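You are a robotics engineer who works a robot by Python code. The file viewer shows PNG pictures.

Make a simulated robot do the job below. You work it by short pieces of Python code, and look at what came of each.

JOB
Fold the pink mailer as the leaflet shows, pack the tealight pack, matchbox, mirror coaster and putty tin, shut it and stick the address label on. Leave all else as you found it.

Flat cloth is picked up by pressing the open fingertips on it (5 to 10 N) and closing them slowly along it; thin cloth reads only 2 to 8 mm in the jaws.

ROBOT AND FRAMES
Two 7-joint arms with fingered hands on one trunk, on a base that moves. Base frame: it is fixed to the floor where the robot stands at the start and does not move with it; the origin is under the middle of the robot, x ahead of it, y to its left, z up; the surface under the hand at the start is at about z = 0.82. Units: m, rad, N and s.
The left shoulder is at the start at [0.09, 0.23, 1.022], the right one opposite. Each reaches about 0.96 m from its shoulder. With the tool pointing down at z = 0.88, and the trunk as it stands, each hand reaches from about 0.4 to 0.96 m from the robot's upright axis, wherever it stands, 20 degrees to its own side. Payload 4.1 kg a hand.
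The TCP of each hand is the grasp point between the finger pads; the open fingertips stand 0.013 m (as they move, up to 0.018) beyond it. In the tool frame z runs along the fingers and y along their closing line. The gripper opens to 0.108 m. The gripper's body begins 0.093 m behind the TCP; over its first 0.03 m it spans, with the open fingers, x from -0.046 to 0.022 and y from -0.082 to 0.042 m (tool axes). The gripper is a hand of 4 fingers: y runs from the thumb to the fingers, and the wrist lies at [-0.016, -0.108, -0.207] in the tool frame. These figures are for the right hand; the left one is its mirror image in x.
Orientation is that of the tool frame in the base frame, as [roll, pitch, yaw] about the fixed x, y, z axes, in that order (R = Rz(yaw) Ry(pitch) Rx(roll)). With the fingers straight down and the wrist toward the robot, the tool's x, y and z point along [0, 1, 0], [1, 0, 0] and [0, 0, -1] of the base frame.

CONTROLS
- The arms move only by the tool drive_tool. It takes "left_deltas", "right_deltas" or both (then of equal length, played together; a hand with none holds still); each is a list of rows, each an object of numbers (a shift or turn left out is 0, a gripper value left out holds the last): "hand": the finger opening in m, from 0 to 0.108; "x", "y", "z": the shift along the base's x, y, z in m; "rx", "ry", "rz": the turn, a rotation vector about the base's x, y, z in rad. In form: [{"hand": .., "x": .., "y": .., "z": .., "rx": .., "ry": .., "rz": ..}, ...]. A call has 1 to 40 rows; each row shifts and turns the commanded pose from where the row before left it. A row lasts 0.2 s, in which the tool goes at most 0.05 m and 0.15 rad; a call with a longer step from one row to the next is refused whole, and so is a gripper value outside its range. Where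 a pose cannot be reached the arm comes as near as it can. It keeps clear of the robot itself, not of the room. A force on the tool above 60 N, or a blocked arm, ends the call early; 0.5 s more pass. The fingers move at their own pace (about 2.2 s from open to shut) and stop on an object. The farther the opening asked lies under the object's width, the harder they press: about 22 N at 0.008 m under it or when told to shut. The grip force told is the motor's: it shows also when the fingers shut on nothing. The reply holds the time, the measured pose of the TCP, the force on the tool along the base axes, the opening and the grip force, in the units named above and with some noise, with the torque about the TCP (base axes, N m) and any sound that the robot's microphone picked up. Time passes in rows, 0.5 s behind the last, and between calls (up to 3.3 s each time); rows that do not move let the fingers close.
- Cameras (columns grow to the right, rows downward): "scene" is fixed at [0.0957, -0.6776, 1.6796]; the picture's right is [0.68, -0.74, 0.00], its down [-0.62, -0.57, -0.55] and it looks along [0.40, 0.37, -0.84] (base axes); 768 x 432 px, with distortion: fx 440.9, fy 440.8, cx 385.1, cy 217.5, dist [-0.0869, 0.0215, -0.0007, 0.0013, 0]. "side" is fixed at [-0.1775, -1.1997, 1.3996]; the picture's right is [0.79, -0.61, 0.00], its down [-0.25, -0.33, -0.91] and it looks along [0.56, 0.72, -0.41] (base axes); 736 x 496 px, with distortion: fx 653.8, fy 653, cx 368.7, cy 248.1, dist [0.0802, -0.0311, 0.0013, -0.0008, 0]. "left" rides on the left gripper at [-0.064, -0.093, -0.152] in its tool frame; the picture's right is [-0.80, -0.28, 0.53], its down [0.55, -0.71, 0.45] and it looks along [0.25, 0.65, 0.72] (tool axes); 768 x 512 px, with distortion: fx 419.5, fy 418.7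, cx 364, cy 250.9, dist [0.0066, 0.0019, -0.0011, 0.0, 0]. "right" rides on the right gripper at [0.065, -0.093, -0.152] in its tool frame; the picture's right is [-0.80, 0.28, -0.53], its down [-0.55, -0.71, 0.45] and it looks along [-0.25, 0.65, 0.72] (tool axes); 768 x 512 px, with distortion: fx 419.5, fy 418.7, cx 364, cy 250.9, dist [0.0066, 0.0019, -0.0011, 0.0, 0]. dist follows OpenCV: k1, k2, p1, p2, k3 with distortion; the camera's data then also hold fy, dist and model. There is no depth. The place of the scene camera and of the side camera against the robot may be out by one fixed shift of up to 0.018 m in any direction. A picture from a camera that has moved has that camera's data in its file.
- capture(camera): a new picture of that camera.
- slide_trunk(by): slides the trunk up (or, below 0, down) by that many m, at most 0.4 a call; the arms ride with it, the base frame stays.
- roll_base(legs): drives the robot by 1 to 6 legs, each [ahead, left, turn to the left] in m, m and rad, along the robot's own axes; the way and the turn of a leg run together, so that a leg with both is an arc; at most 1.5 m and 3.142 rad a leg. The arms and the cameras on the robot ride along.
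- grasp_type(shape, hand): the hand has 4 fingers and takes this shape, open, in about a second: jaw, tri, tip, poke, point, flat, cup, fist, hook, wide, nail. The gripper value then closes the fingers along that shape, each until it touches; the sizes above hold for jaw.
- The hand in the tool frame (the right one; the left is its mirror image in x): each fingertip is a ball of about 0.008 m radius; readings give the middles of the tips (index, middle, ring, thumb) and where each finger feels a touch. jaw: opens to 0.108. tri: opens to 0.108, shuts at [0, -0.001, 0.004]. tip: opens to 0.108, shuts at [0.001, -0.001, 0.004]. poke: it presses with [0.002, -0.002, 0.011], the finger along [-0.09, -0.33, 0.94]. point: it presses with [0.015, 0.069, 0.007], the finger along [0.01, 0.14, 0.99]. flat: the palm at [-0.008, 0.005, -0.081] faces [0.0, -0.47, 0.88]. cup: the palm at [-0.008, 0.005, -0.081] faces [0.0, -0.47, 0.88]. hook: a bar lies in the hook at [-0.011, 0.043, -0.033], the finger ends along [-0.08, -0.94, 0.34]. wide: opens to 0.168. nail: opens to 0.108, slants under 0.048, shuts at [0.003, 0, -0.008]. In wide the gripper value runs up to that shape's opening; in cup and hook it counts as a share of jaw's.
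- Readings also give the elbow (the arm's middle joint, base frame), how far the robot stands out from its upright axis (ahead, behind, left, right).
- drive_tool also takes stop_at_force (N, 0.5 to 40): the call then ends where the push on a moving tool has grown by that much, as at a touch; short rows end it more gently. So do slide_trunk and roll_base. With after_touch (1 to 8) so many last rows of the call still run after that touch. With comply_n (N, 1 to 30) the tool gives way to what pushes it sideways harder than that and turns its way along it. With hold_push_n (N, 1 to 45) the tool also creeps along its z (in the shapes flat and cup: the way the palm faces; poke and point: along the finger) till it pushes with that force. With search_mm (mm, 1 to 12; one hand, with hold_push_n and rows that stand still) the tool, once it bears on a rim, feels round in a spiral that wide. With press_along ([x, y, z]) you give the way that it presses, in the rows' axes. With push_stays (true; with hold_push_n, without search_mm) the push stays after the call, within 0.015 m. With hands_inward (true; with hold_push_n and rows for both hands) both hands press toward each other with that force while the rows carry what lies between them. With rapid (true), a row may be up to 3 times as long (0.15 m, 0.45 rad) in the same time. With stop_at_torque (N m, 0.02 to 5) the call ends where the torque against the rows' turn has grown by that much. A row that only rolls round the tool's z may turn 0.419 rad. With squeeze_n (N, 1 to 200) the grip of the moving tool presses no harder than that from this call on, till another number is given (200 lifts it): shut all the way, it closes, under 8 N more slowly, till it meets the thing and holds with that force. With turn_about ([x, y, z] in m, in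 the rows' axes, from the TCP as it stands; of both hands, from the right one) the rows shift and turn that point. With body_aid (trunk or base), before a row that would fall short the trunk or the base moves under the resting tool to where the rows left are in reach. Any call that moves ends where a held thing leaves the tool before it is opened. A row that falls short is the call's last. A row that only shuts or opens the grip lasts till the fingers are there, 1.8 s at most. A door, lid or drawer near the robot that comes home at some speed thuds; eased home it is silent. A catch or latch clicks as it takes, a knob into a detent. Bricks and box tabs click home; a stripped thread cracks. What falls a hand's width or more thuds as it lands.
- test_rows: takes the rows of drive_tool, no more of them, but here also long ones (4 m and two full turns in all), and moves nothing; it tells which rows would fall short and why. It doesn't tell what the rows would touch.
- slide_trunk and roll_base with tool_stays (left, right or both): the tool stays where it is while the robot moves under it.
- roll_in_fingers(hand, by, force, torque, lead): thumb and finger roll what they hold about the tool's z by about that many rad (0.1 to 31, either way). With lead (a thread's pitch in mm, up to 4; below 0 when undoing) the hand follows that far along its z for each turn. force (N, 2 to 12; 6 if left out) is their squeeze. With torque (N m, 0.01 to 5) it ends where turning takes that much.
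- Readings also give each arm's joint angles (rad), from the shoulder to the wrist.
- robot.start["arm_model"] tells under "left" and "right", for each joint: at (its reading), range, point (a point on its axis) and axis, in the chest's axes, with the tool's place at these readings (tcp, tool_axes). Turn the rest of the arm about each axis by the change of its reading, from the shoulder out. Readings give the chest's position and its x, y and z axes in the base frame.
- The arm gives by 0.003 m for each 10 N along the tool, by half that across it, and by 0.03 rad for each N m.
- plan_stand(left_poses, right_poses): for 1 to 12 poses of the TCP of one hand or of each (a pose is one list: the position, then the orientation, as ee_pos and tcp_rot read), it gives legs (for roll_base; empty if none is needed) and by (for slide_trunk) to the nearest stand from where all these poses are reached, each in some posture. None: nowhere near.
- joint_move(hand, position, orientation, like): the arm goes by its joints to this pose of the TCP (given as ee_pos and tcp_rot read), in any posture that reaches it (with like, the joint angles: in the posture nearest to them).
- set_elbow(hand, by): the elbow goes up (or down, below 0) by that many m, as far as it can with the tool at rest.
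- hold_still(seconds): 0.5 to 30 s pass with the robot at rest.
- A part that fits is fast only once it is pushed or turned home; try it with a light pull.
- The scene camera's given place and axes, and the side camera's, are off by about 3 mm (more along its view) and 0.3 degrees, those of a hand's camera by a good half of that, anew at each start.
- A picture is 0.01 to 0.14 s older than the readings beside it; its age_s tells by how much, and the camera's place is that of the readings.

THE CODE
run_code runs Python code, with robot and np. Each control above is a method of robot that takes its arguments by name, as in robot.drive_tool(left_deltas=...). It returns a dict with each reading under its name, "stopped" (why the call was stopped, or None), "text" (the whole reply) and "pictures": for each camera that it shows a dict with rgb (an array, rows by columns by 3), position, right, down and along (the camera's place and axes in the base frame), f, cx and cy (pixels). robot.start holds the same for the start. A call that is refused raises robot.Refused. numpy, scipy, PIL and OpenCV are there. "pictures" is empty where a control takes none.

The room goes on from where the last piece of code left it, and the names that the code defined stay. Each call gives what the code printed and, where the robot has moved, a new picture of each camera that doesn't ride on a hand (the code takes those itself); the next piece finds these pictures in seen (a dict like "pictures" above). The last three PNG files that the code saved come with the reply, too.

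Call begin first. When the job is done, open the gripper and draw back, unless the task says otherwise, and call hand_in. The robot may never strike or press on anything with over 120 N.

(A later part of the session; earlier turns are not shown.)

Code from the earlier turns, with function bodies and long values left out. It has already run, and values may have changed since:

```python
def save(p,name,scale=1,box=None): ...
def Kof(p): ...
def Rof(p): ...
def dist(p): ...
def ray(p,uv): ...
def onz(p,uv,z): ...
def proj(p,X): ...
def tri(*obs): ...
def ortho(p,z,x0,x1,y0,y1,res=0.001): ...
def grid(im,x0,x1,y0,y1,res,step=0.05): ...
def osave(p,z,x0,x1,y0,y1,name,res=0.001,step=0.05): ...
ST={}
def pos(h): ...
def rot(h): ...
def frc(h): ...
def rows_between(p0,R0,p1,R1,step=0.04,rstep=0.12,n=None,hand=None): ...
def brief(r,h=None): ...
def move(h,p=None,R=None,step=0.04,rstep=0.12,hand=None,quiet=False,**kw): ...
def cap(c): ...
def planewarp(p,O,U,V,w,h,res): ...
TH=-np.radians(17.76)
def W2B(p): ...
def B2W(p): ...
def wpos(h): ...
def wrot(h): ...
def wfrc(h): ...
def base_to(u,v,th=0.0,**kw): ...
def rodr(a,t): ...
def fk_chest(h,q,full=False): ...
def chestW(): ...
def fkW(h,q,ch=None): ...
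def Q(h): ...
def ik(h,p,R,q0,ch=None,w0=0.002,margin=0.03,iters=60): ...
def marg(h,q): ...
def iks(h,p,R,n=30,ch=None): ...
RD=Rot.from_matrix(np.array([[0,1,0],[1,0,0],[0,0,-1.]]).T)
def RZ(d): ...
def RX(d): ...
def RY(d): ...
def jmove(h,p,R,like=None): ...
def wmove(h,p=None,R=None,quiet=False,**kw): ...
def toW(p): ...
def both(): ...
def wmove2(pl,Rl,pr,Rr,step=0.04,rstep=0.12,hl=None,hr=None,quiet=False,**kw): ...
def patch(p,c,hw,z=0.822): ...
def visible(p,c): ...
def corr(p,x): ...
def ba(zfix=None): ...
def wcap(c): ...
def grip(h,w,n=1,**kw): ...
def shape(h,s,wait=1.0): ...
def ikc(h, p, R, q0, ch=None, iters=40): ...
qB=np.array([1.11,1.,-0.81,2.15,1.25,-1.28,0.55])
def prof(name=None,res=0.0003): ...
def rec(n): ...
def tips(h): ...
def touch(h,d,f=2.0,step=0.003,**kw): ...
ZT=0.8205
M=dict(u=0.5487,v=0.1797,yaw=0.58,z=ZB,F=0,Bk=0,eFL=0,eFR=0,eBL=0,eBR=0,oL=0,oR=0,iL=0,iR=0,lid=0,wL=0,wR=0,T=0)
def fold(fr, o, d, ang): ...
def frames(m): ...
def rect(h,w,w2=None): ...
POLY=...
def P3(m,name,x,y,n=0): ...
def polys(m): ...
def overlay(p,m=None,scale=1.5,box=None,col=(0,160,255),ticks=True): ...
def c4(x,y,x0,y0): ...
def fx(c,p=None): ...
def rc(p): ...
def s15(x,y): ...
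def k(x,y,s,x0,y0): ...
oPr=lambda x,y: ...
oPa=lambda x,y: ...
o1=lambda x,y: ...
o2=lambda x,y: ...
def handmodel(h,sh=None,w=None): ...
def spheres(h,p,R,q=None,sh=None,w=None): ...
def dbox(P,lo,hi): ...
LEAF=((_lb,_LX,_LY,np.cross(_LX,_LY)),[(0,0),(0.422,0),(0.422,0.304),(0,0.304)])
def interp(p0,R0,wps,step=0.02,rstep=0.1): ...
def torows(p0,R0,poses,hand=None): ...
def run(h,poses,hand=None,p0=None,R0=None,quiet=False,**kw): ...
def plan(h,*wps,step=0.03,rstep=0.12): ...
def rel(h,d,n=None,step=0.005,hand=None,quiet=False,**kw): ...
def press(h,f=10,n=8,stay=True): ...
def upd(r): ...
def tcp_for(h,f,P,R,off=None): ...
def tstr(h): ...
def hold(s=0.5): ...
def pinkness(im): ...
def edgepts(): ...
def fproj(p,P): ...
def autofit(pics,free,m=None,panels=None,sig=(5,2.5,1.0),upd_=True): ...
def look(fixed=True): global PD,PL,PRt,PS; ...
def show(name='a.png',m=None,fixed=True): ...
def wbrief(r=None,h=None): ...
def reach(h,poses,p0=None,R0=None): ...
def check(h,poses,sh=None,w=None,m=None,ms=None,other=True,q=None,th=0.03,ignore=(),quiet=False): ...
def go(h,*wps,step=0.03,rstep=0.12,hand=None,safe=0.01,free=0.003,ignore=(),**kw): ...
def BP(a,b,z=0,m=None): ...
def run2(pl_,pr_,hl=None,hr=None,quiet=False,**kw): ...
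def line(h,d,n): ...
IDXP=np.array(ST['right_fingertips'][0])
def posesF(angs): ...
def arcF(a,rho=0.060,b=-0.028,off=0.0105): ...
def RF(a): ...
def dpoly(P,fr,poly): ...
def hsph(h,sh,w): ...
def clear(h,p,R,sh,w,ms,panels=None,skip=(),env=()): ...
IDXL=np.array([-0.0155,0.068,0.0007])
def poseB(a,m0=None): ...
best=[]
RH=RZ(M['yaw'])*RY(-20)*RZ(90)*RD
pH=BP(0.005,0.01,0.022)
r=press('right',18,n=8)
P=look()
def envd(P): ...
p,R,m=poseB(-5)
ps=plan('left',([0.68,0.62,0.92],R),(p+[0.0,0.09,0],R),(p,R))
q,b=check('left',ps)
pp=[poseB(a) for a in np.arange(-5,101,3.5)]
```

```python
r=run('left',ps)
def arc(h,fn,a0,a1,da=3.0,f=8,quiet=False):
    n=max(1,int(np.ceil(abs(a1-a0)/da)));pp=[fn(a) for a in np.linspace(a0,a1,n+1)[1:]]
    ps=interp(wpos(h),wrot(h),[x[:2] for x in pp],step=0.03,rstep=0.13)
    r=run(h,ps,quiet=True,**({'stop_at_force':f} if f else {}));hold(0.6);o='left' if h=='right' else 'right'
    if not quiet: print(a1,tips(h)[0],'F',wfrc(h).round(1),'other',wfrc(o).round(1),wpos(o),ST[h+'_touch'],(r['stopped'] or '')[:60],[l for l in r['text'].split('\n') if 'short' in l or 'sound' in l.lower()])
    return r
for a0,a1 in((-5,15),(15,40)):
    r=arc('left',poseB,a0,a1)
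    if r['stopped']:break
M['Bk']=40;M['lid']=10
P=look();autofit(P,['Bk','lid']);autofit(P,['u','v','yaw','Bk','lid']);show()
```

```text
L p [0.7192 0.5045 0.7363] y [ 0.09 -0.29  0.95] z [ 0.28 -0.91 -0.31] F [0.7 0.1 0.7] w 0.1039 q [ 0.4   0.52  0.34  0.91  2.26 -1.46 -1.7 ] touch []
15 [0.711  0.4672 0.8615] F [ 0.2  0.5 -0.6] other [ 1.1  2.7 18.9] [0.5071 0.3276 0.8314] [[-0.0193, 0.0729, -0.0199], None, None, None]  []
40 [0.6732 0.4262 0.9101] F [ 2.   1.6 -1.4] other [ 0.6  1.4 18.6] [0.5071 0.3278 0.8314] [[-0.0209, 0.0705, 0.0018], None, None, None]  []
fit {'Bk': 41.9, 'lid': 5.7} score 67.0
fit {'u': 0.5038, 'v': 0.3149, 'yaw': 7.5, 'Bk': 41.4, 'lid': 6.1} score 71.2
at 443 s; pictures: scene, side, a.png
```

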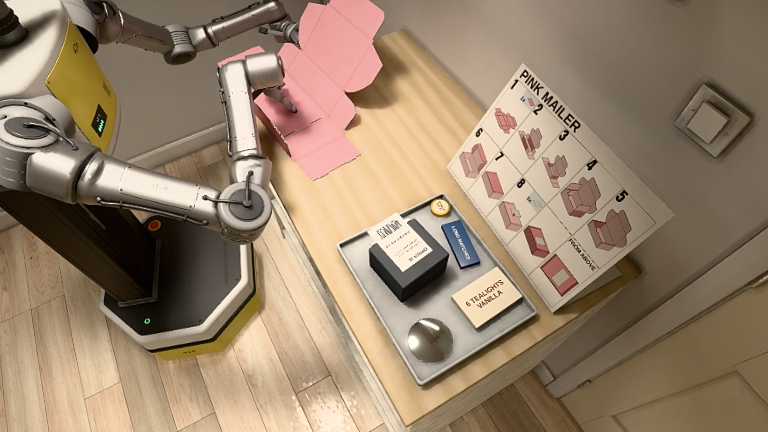

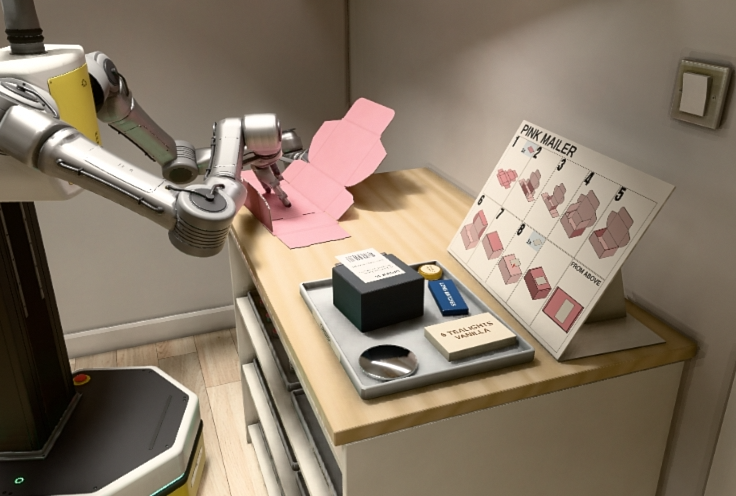

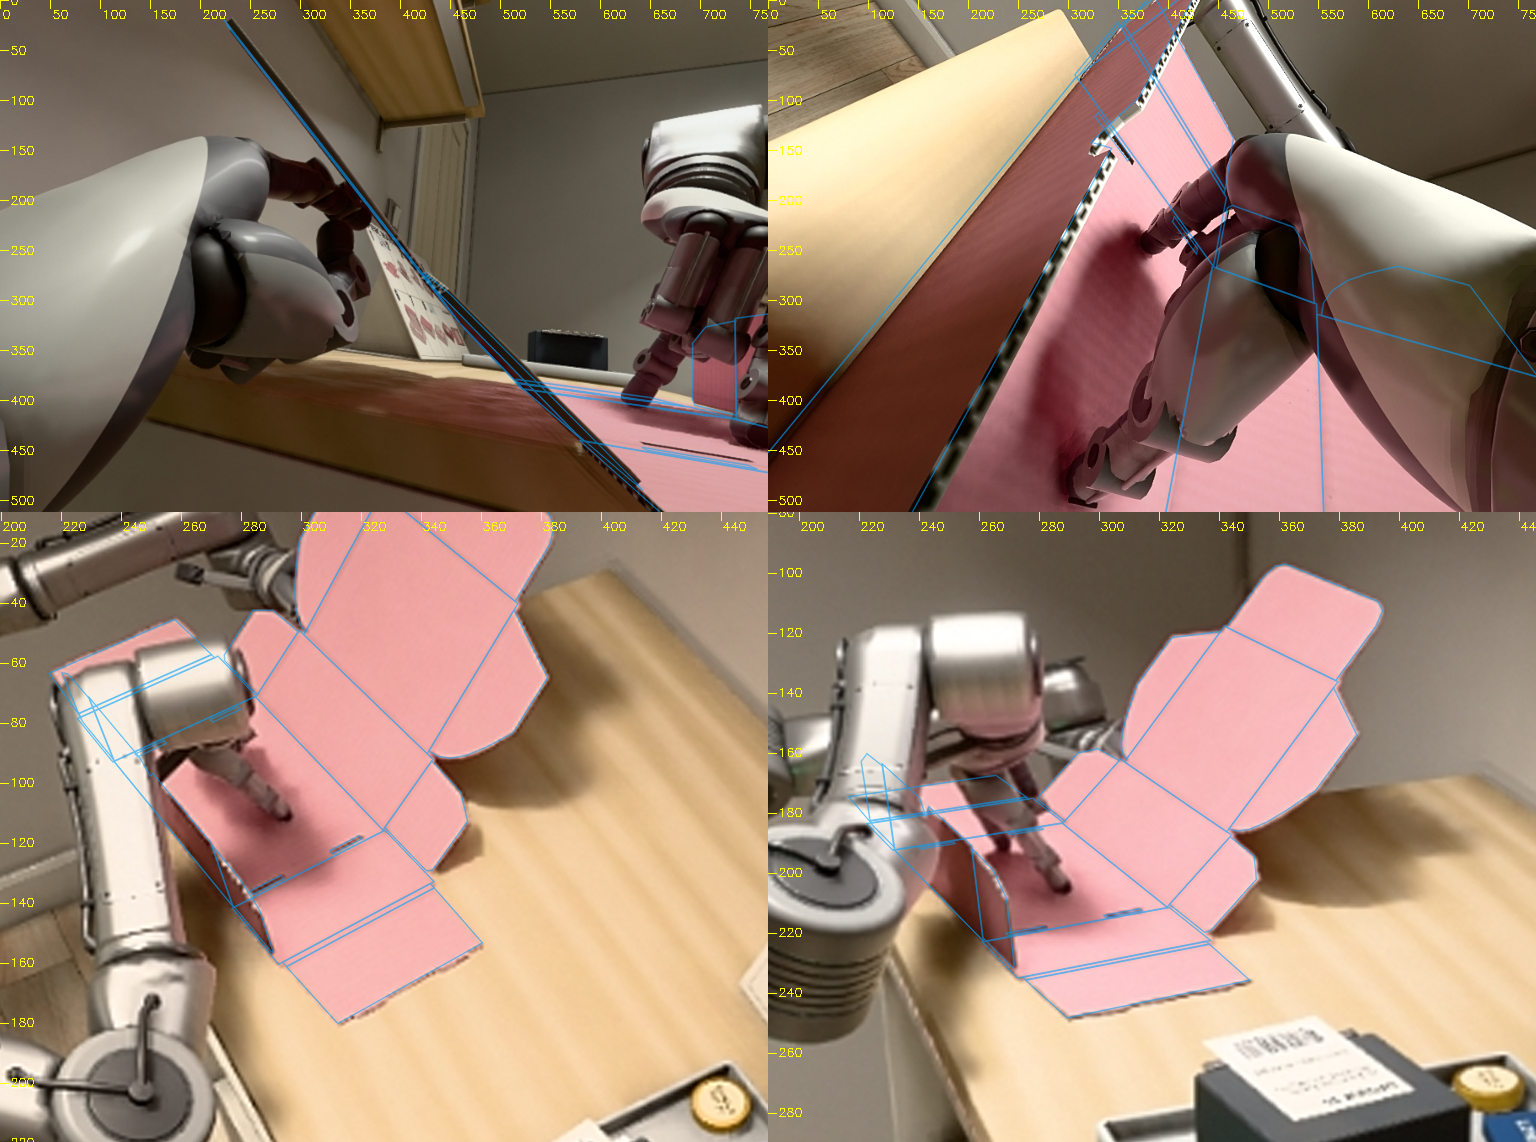

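```python
for a0,a1 in((40,65),(65,85),(85,100)):
    r=arc('left',poseB,a0,a1)
    if r['stopped']:break
M['Bk']=98;M['lid']=3
P=look();autofit(P,['Bk','lid']);autofit(P,['u','v','yaw','Bk','lid']);show()
```

```text
65 [0.6168 0.4108 0.9033] F [ 2.9  0.4 -0.4] other [-0.4  3.  17.5] [0.507  0.3278 0.8315] [[-0.0194, 0.0723, 0.0049], None, None, None]  []
85 [0.5878 0.4099 0.8897] F [3.3 1.1 1.4] other [-0.5  2.  19.1] [0.507  0.3278 0.8315] [[-0.0203, 0.0711, 0.0043], None, None, None]  []
100 [0.5697 0.4048 0.8881] F [2.4 0.8 0.5] other [ 1.2  3.7 18.4] [0.507  0.3278 0.8315] [[-0.0208, 0.0721, 0.0043], None, None, None]  []
fit {'Bk': 98.2, 'lid': 1.2} score 91.2
fit {'u': 0.5036, 'v': 0.315, 'yaw': 7.3, 'Bk': 98.3, 'lid': 0.8} score 95.4
at 453 s; pictures: scene, side, a.png
```

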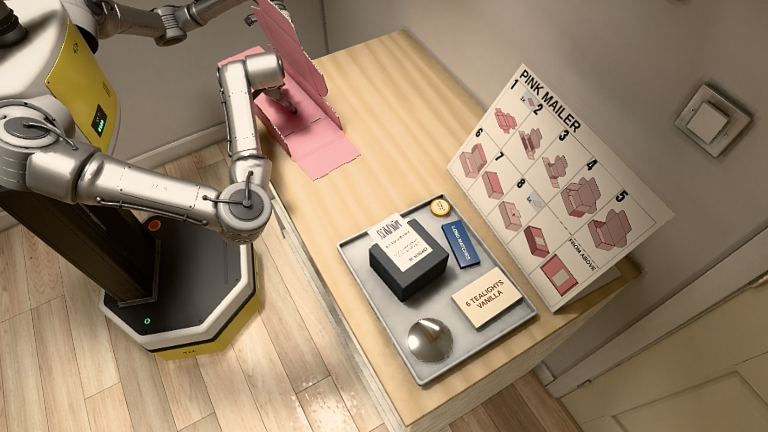

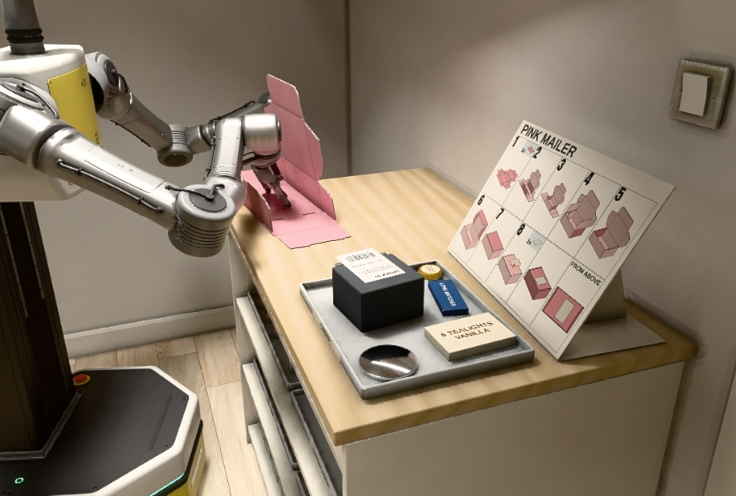

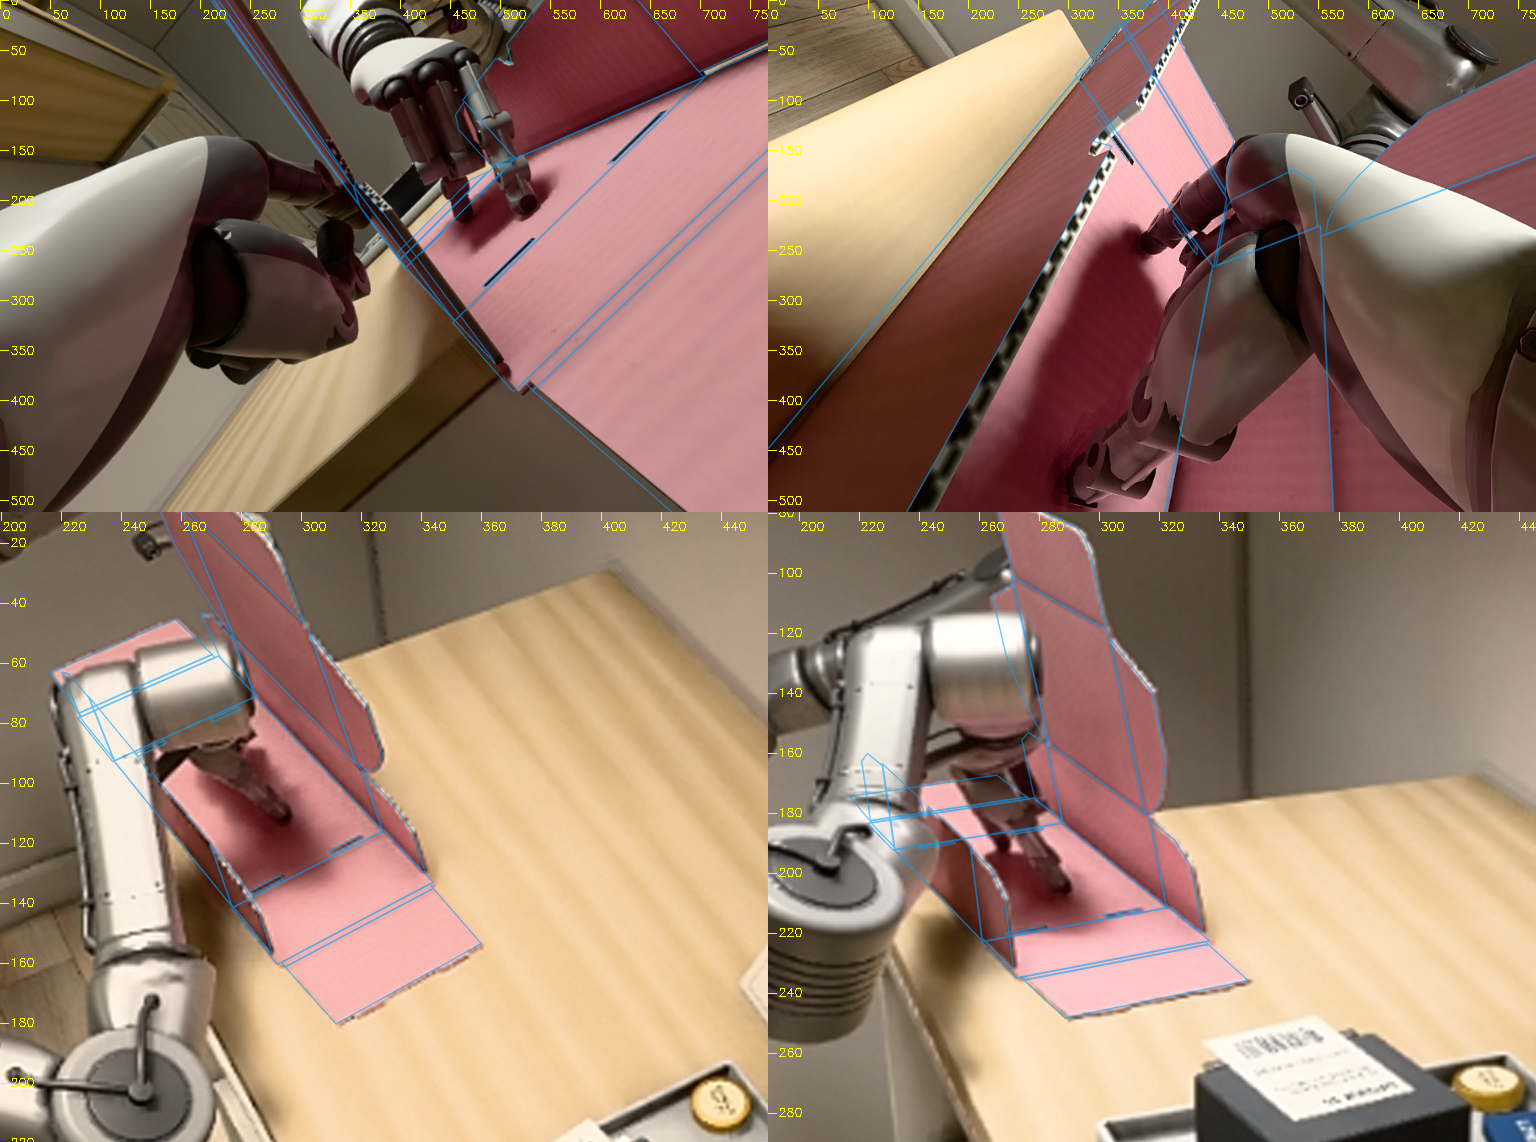

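```python
Pq,rq,Nq=spheres('right',wpos('right'),wrot('right'),Q('right'))
for bk,ld in((105,0),(110,0),(115,0),(120,0),(120,-5),(120,-10),(120,-15),(120,-20)):
    fr=frames(dict(M,Bk=bk,lid=ld));o=[]
    for k_ in('Bk','lid','T','wR','eBR'):
        O,X,Y,N=fr[k_];d=dpoly(Pq,fr[k_],POLY[k_])-rq;j=d.argmin();o.append('%s %d %s'%(k_,d[j]*1e3,Nq[j]))
    print(bk,ld,o)
```

```text
105 0 ['Bk 33 ring1', 'lid 12 wrist', 'T 15 wrist', 'wR 17 wrist', 'eBR 86 thumbTIP']
110 0 ['Bk 27 ring0', 'lid -4 wrist', 'T -3 wrist', 'wR 0 wrist', 'eBR 84 thumb2']
115 0 ['Bk 20 ring0', 'lid -23 wrist', 'T -24 wrist', 'wR -18 wrist', 'eBR 81 thumb2']
120 0 ['Bk 13 ring0', 'lid -43 wrist', 'T -46 wrist', 'wR -30 wrist', 'eBR 78 thumb2']
120 -5 ['Bk 13 ring0', 'lid -30 wrist', 'T -31 wrist', 'wR -23 wrist', 'eBR 78 thumb2']
120 -10 ['Bk 13 ring0', 'lid -17 wrist', 'T -17 wrist', 'wR -12 wrist', 'eBR 78 thumb2']
120 -15 ['Bk 13 ring0', 'lid -7 wrist', 'T -4 wrist', 'wR -1 wrist', 'eBR 78 thumb2']
120 -20 ['Bk 13 ring0', 'lid 2 wrist', 'T 8 wrist', 'wR 10 wrist', 'eBR 78 thumb2']
at 453 s; pictures: none, as the robot has not moved
```

```python
KB=np.array([[-8,.15,.138,72,0,-10,0],[0,.15,.135,72,0,-10,0],[20,.15,.12,75,10,0,12],[40,.135,.09,68,35,8,12],[55,.072,.08,50,30,12,0],[80,.066,.08,45,10,12,0],[100,.064,.08,45,-10,12,0],[125,.062,.08,45,-32,12,0]])
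r=arc('left',poseB,100,60,da=5,f=None)
M['Bk']=70;P=look();autofit(P,['Bk','lid'])
r=rel('right',wrot('right').apply([0,0,-0.03]),step=0.01,quiet=True)
r=go('right',(wpos('right')+[0,0,0.09],RZ(M['yaw'])*RY(-8)*RZ(90)*RD))
r=go('right',([0.40,0.22,0.96],RZ(60)*RY(-8)*RD))
shape('right','point',1.0)
P=look();autofit(P,['u','v','yaw','Bk','lid','F'])
RS=RZ(M['yaw']+50)*RY(-8)*RD
tp=P3(M,'F',0.010,0.078,-0.018)
r=go('right',(tp+[-0.02,0,0.03]-RS.apply(IDXP),RS),(tp-RS.apply(IDXP),RS))
print(tips('right')[0],tp)
P=look();show()
```

```text
60 [0.6146 0.4111 0.8786] F [-0.3 -0.4 -0.5] other [-0.3  2.8 18.9] [0.507  0.3278 0.8315] None  []
fit {'Bk': 63.3, 'lid': 2.8} score 95.8
  chk right n 3 jm 0.46  
R p [0.497  0.3221 0.941 ] y [-0.13  0.99  0.  ] z [ 0.13  0.02 -0.99] F [-0.7 -0.2  1.4] w 0.1036 q [ 1.27  0.48 -0.9   1.96  1.58 -1.3  -0.4 ] touch []
  chk right n 6 jm 0.02  
R p [0.3997 0.2206 0.9597] y [0.5  0.86 0.14] z [ 0.07  0.12 -0.99] F [ 0.1 -0.2  0.4] w 0.1036 q [ 1.    0.84 -0.74  2.5   1.29 -1.23  0.4 ] touch []
fit {'u': 0.5038, 'v': 0.3163, 'yaw': 7.5, 'Bk': 64.0, 'lid': 1.3, 'F': 89.3} score 161.0
  chk right n 8 jm 0.00  F:0(ring0@7) table:4(idxTIP@7) base:12(idxTIP@7)
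Traceback (most recent call last):
  File "code57", line 12, in <module>
    r=go('right',(tp+[-0.02,0,0.03]-RS.apply(IDXP),RS),(tp-RS.apply(IDXP),RS))
  File "code31", line 33, in go
    if bad: raise Exception('refused '+str(bad))
            ^^^^^^^^^^^^^^^^^^^^^^^^^^^^^^^^^^^^
Exception: refused ['F']
at 465 s; pictures: scene, side
```

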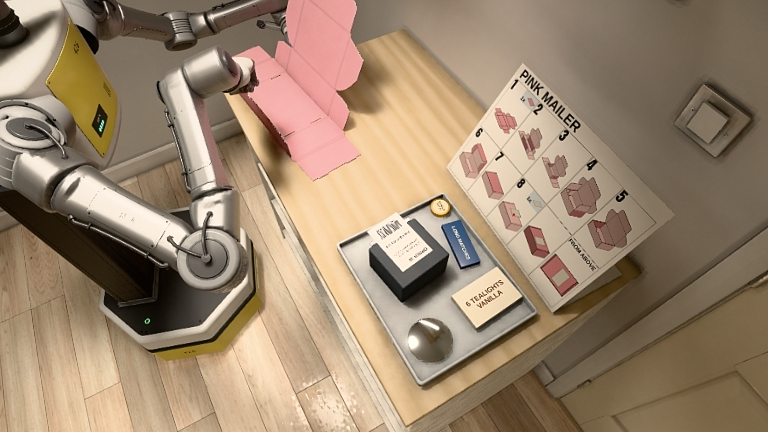

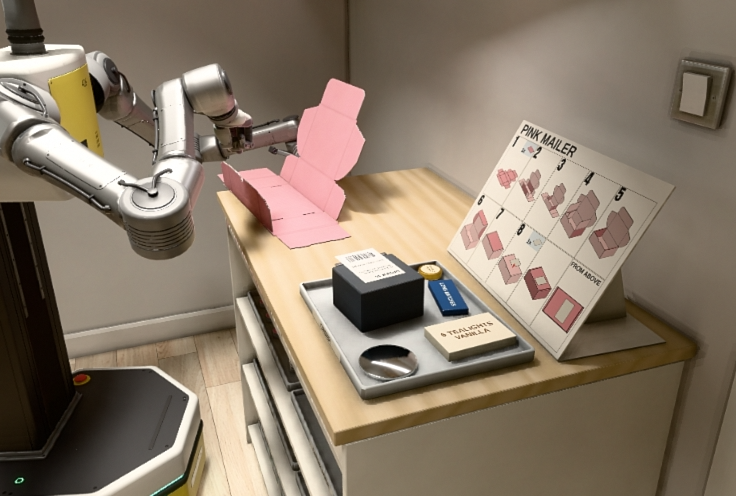

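```python
r=base_to(-0.10,0.36,ST['robot x, y, heading'][2]-TH,tool_stays='both');wbrief(r)
RS=RZ(M['yaw'])*RY(-10)*RZ(55)*RY(-8)*RD
tp=P3(M,'F',0.011,0.078,-0.017)
r=go('right',(tp+[-0.03,0,0.08]-RS.apply(IDXP),RS),(tp+[-0.02,0,0.01]-RS.apply(IDXP),RS),(tp-RS.apply(IDXP),RS))
print(tips('right')[0],tp)
pp=[poseB(a) for a in np.arange(60,126,5)]
check('left',[x[:2] for x in pp],ms=[x[2] for x in pp]);reach('left',[x[:2] for x in pp])
Pq,rq,Nq=spheres('right',wpos('right'),wrot('right'),Q('right'));fr=frames(dict(M,Bk=125,lid=3))
print([(k_,round(float((dpoly(Pq,fr[k_],POLY[k_])-rq).min()),3)) for k_ in('Bk','lid','T','wR')])
P=look();show()
```

```text
base [-0.0984  0.3573  0.    ] -0.293029524845807 None
L p [0.6085 0.4513 0.8216] y [ 0.28 -0.61  0.74] z [-0.33 -0.79 -0.52] F [ 0.1  0.3 -0.4] w 0.0001 q [ 0.55  0.71 -0.    1.1   2.24 -1.5  -0.98] touch []
R p [0.4001 0.2214 0.9609] y [0.5  0.86 0.13] z [ 0.06  0.12 -0.99] F [ 0.7 -0.1 -0.8] w 0.1039 q [ 1.08  0.75 -0.78  2.25  1.33 -1.21  0.25] touch []
  chk right n 9 jm 0.11  F:1(ring1@8) table:5(idxTIP@8) base:12(idxTIP@8)
Traceback (most recent call last):
  File "code58", line 5, in <module>
    r=go('right',(tp+[-0.03,0,0.08]-RS.apply(IDXP),RS),(tp+[-0.02,0,0.01]-RS.apply(IDXP),RS),(tp-RS.apply(IDXP),RS))
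  File "code31", line 33, in go
    if bad: raise Exception('refused '+str(bad))
            ^^^^^^^^^^^^^^^^^^^^^^^^^^^^^^^^^^^^
Exception: refused ['F']
at 467 s; pictures: scene, side
```

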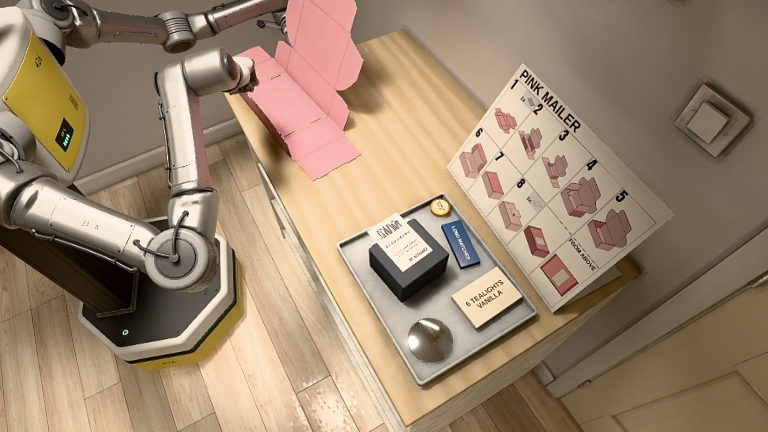

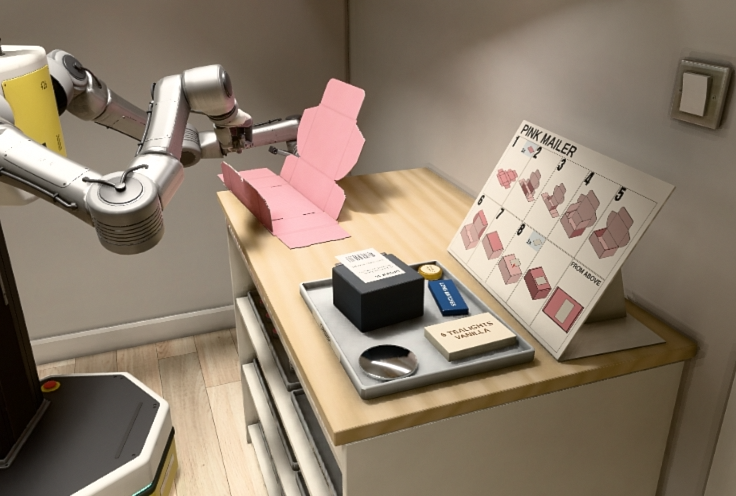

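```python
tp=P3(M,'F',0.011,0.078,-0.014)
for yw in(25,35,45):
  for lean in(10,18):
    for pit in(0,8):
        RS=RZ(M['yaw'])*RY(-lean)*RZ(yw)*RY(-pit)*RD;p=tp-RS.apply(IDXP)
        q,e=ikc('right',p,RS,Q('right'),iters=10)
        print(yw,lean,pit,clear('right',p,RS,'point',0,[M],skip=('idx',),env=('table',)),round(e,3),round(marg('right',q),2),fkW('right',q)[2][[3,5]].round(2).tolist())
```

```text
25 10 0 (np.float64(0.025547158111872546), 'F', 'ring1') 0.0 0.19 [[0.19, -0.06, 0.91], [0.24, 0.26, 1.01]]
25 10 8 (np.float64(0.024803532771362463), 'table', 'thumb2') 0.0 0.2 [[0.14, -0.06, 0.85], [0.22, 0.24, 0.98]]
25 18 0 (np.float64(0.02565596436293041), 'table', 'thumb2') 0.0 0.2 [[0.14, -0.04, 0.84], [0.22, 0.25, 0.99]]
25 18 8 (np.float64(0.020752651938782788), 'table', 'thumb2') 0.0 0.23 [[0.1, -0.05, 0.81], [0.2, 0.24, 0.95]]
35 10 0 (np.float64(0.01584048189892186), 'F', 'ring1') 0.0 0.2 [[0.19, -0.08, 0.93], [0.26, 0.24, 1.02]]
35 10 8 (np.float64(0.01888486841153331), 'F', 'ring1') 0.0 0.21 [[0.15, -0.09, 0.88], [0.25, 0.22, 0.99]]
35 18 0 (np.float64(0.020776286320903233), 'F', 'ring1') 0.0 0.2 [[0.16, -0.08, 0.88], [0.24, 0.23, 0.99]]
35 18 8 (np.float64(0.018592178774186216), 'table', 'thumb2') 0.0 0.22 [[0.12, -0.08, 0.85], [0.23, 0.22, 0.96]]
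45 10 0 (np.float64(0.005912723399858981), 'F', 'ring1') 0.0 0.23 [[0.19, -0.1, 0.95], [0.29, 0.22, 1.02]]
45 10 8 (np.float64(0.008412676526964716), 'F', 'ring1') 0.0 0.23 [[0.16, -0.11, 0.91], [0.28, 0.2, 0.99]]
45 18 0 (np.float64(0.011171674856702628), 'F', 'ring1') 0.0 0.22 [[0.17, -0.1, 0.91], [0.26, 0.22, 1.0]]
45 18 8 (np.float64(0.01277444275364448), 'F', 'ring1') 0.0 0.24 [[0.13, -0.11, 0.88], [0.26, 0.2, 0.97]]
at 467 s; pictures: none, as the robot has not moved
```

```python
RS=RZ(M['yaw'])*RY(-10)*RZ(35)*RY(-4)*RD
r=go('right',(tp+[-0.02,0,0.10]-RS.apply(IDXP),RS),(tp+[-0.012,0,0.01]-RS.apply(IDXP),RS),(tp-RS.apply(IDXP),RS),free=0.002)
print(tips('right')[0],tp)
pp=[poseB(a) for a in np.arange(60,131,5)]
check('left',[x[:2] for x in pp],ms=[x[2] for x in pp]);reach('left',[x[:2] for x in pp])
Pq,rq,Nq=spheres('right',wpos('right'),wrot('right'),Q('right'));fr=frames(dict(M,Bk=125,lid=3))
print([(k_,round(float((dpoly(Pq,fr[k_],POLY[k_])-rq).min()),3)) for k_ in('Bk','lid','T','wR')])
for a0,a1 in((60,85),(85,105)):
    r=arc('left',poseB,a0,a1)
    if r['stopped']:break
M['Bk']=98
P=look();autofit(P,['Bk','lid']);autofit(P,['u','v','yaw','Bk','lid','F']);show()
```

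```text
chk right n 10 jm 0.04  F:3(idxTIP@9) table:5(idxTIP@9) base:9(idxTIP@9)
R p [0.3665 0.3274 0.821 ] y [0.71 0.67 0.21] z [ 0.22  0.07 -0.97] F [-0.3 -0.1 -0.2] w 0.1039 q [ 0.84  0.45 -1.23  2.31  0.34 -1.3   0.74] touch []
[0.4045 0.3833 0.8338] [0.4036 0.3819 0.8341]
  chk left n 15 jm 0.52  Bk:1(idxTIP@12) lid:3(idxTIP@0) wL:7(idx1@0) eBL:10(idx1@8) table:21(ring1@0)
[('Bk', 0.125), ('lid', 0.084), ('T', 0.087), ('wR', 0.132)]
85 [0.5882 0.4102 0.8875] F [ 0.6 -0.8 -0.2] other [-1.6  0.8 -1. ] [0.3662 0.3275 0.8212] [[-0.0205, 0.0709, 0.0032], None, None, None]  []
105 [0.5644 0.4044 0.8902] F [1.5 0.4 1.2] other [-1.8 -1.2  0.9] [0.366  0.3276 0.8215] [[-0.0206, 0.0714, 0.0019], None, None, None]  []
fit {'Bk': 100.1, 'lid': -1.4} score 77.7
fit {'u': 0.5003, 'v': 0.3113, 'yaw': 8.2, 'Bk': 100.3, 'lid': -2.5, 'F': 86.4} score 90.4
at 475 s; pictures: scene, side, a.png
```

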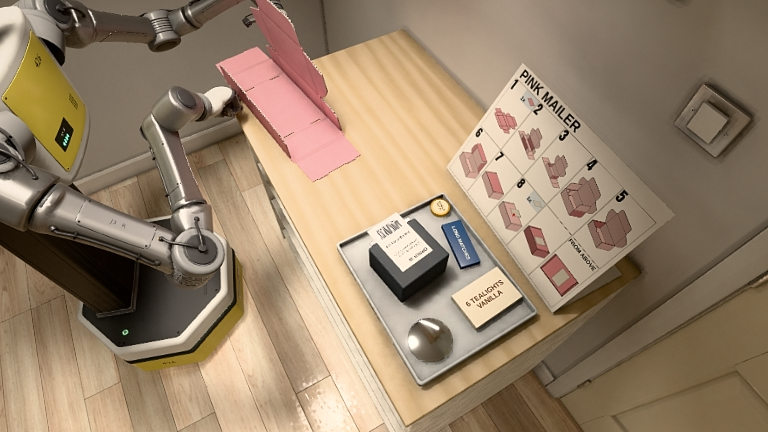

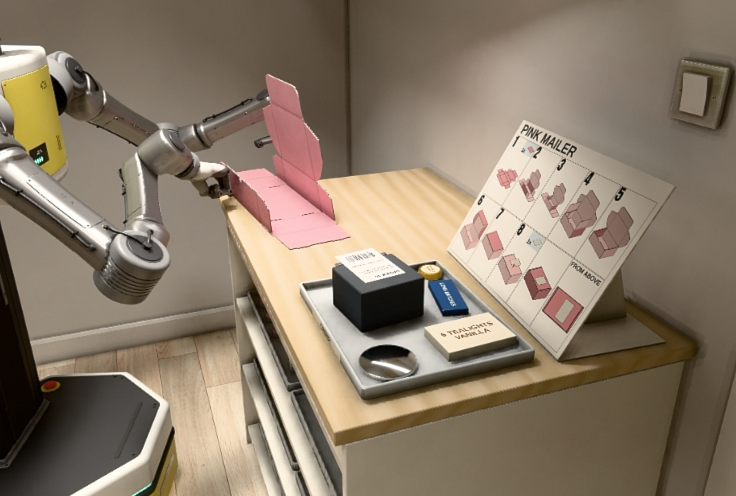

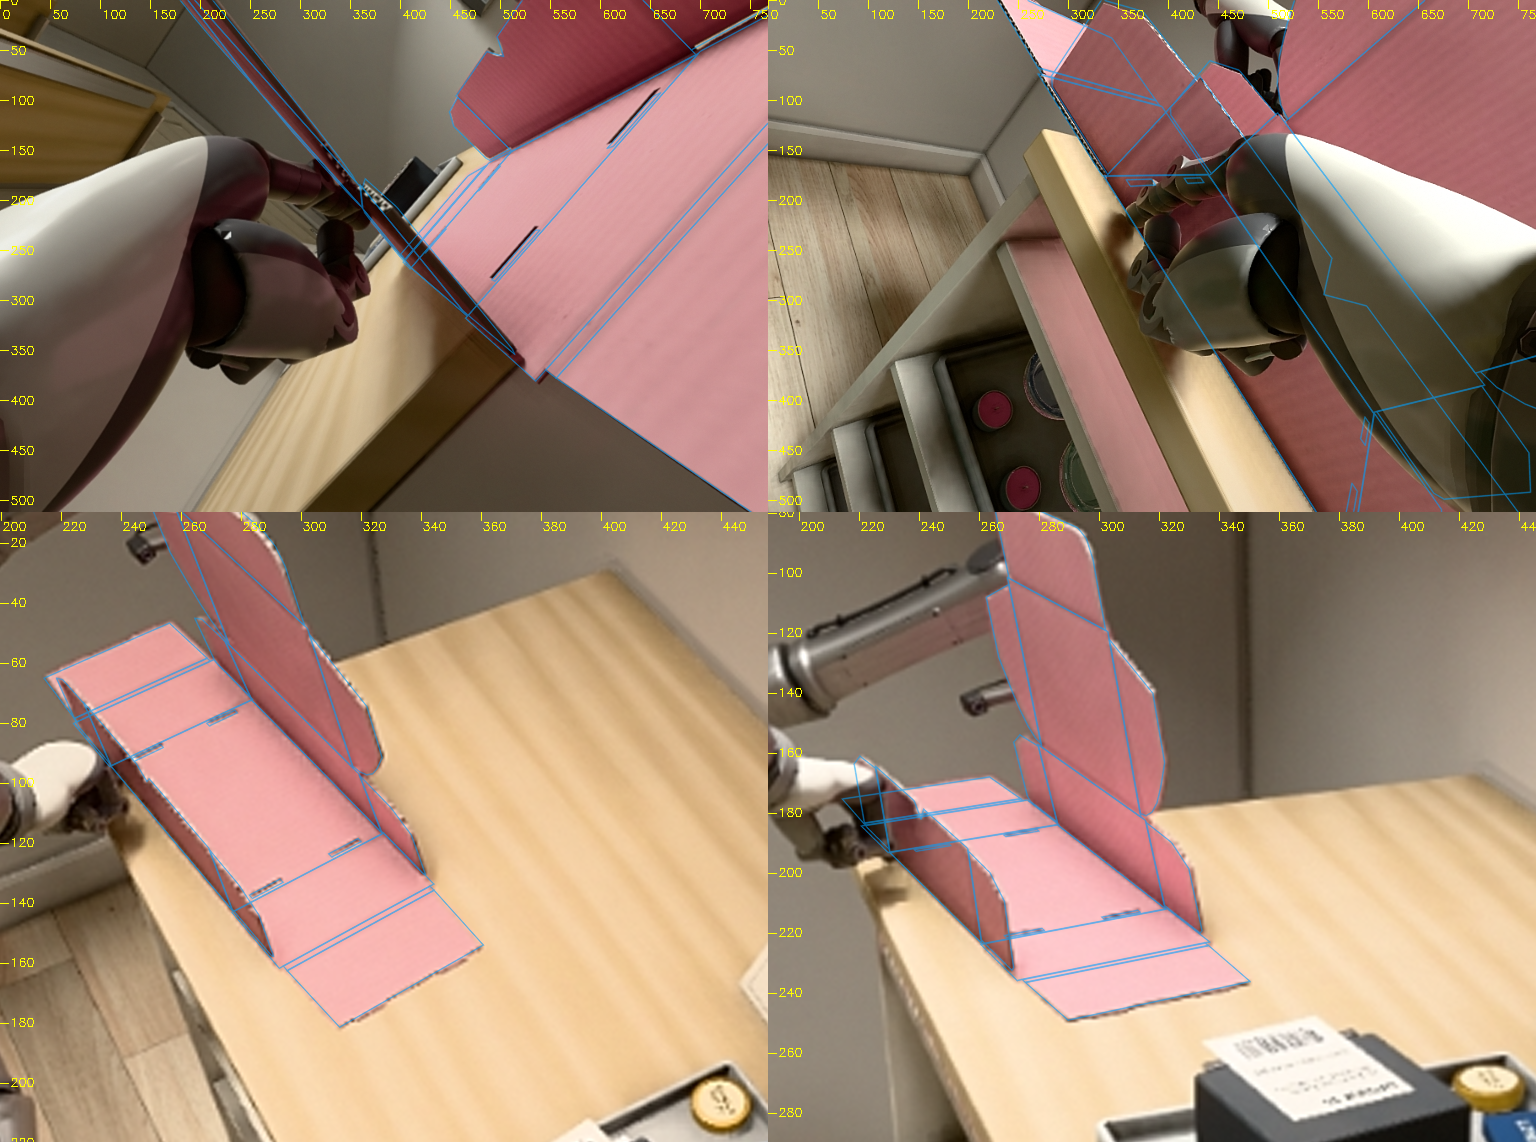

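```python
r=arc('left',poseB,103,121)
M['Bk']=119
P=look();autofit(P,['Bk','lid']);autofit(P,['u','v','yaw','Bk','lid','F'])
r=arc('left',poseB,121,75,da=4,f=None)
M['Bk']=88
P=look();autofit(P,['Bk','lid']);autofit(P,['u','v','yaw','Bk','lid','F']);show()
```

```text
121 [0.5437 0.3992 0.8822] F [ 2.2 -0.3  2.6] other [-1.8 -0.2  1.4] [0.3669 0.3261 0.8209] [[-0.021, 0.0721, 0.0036], None, None, None]  []
fit {'Bk': 119.2, 'lid': -0.6} score 94.6
fit {'u': 0.5008, 'v': 0.3131, 'yaw': 7.6, 'Bk': 118.7, 'lid': 0.0, 'F': 87.1} score 108.9
75 [0.5949 0.4072 0.8878] F [-1.  -0.6 -0.1] other [ 0.3 -0.6 -0.1] [0.3674 0.3261 0.8206] None  []
fit {'Bk': 79.7, 'lid': 2.3} score 93.7
fit {'u': 0.5007, 'v': 0.3131, 'yaw': 7.9, 'Bk': 80.0, 'lid': 2.0, 'F': 90.8} score 108.1
at 481 s; pictures: scene, side, a.png
```

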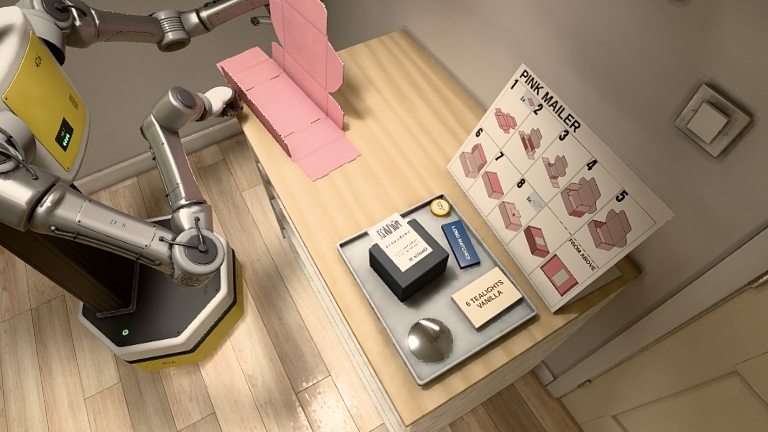

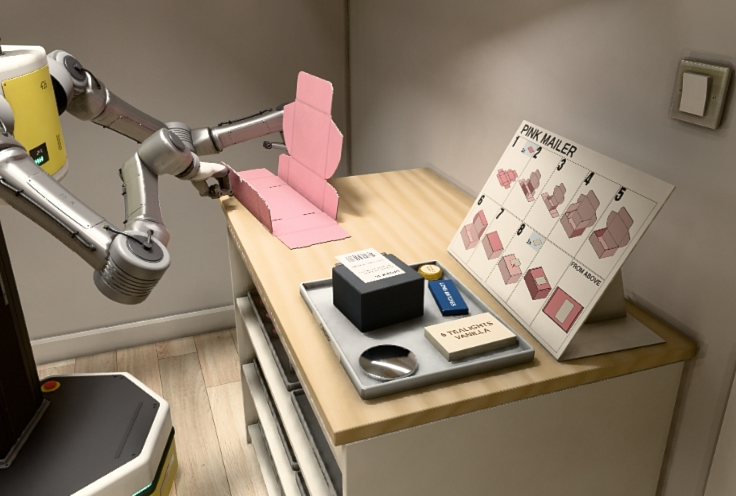

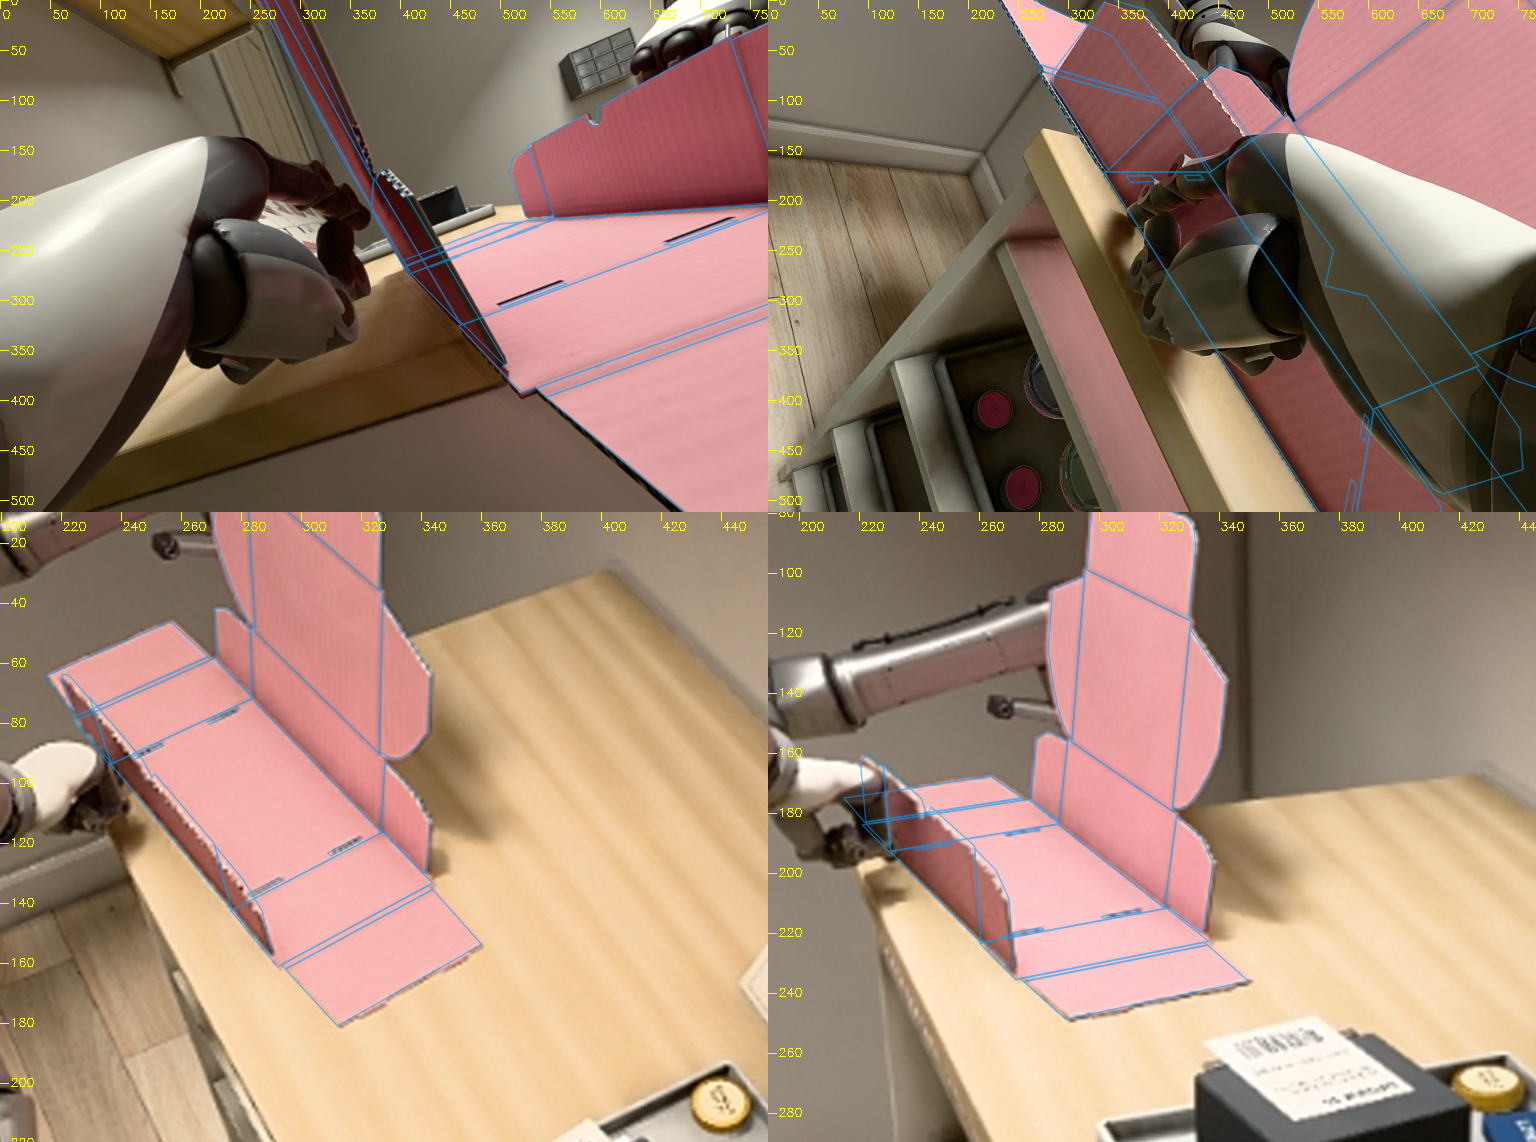

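```python
KB=np.vstack([KB,[140,.062,.08,45,-40,14,0]])
pp=[poseB(a) for a in np.arange(80,136,5)]
check('left',[x[:2] for x in pp],ms=[x[2] for x in pp]);reach('left',[x[:2] for x in pp])
Pq,rq,Nq=spheres('right',wpos('right'),wrot('right'),Q('right'));fr=frames(dict(M,Bk=133,lid=3))
print([(k_,round(float((dpoly(Pq,fr[k_],POLY[k_])-rq).min()),3)) for k_ in('Bk','lid','T','wR')])
r=arc('left',poseB,75,132)
M['Bk']=130
P=look();autofit(P,['Bk','lid']);hold(3)
r=arc('left',poseB,132,78,da=3,f=None)
M['Bk']=88
P=look();autofit(P,['Bk','lid']);autofit(P,['u','v','yaw','Bk','lid']);M['F']=86;autofit(P,['F'],panels=['F','eFL','eFR'],sig=(3,1));show()
```

```text
chk left n 12 jm 0.59  Bk:1(idxTIP@2) lid:6(idx2@0) wL:8(idx1@0) eBL:10(idx1@4)
[('Bk', 0.11), ('lid', 0.052), ('T', 0.053), ('wR', 0.107)]
132 [0.5344 0.4001 0.8761] F [ 3.3 -1.7  0.8] other [-2.2 -0.7 -0.6] [0.367  0.326  0.8205] [[-0.0214, 0.072, 0.0055], None, None, None]  []
fit {'Bk': 127.9, 'lid': -0.5} score 107.5
78 [0.5895 0.4085 0.8851] F [-0.4  0.3  0.5] other [0.1 0.  0.5] [0.3675 0.326  0.8206] None  []
fit {'Bk': 101.2, 'lid': -0.0} score 93.8
fit {'u': 0.5002, 'v': 0.315, 'yaw': 7.2, 'Bk': 99.8, 'lid': 1.6} score 110.1
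fit {'F': 89.5} score 23.5
at 494 s; pictures: scene, side, a.png
```

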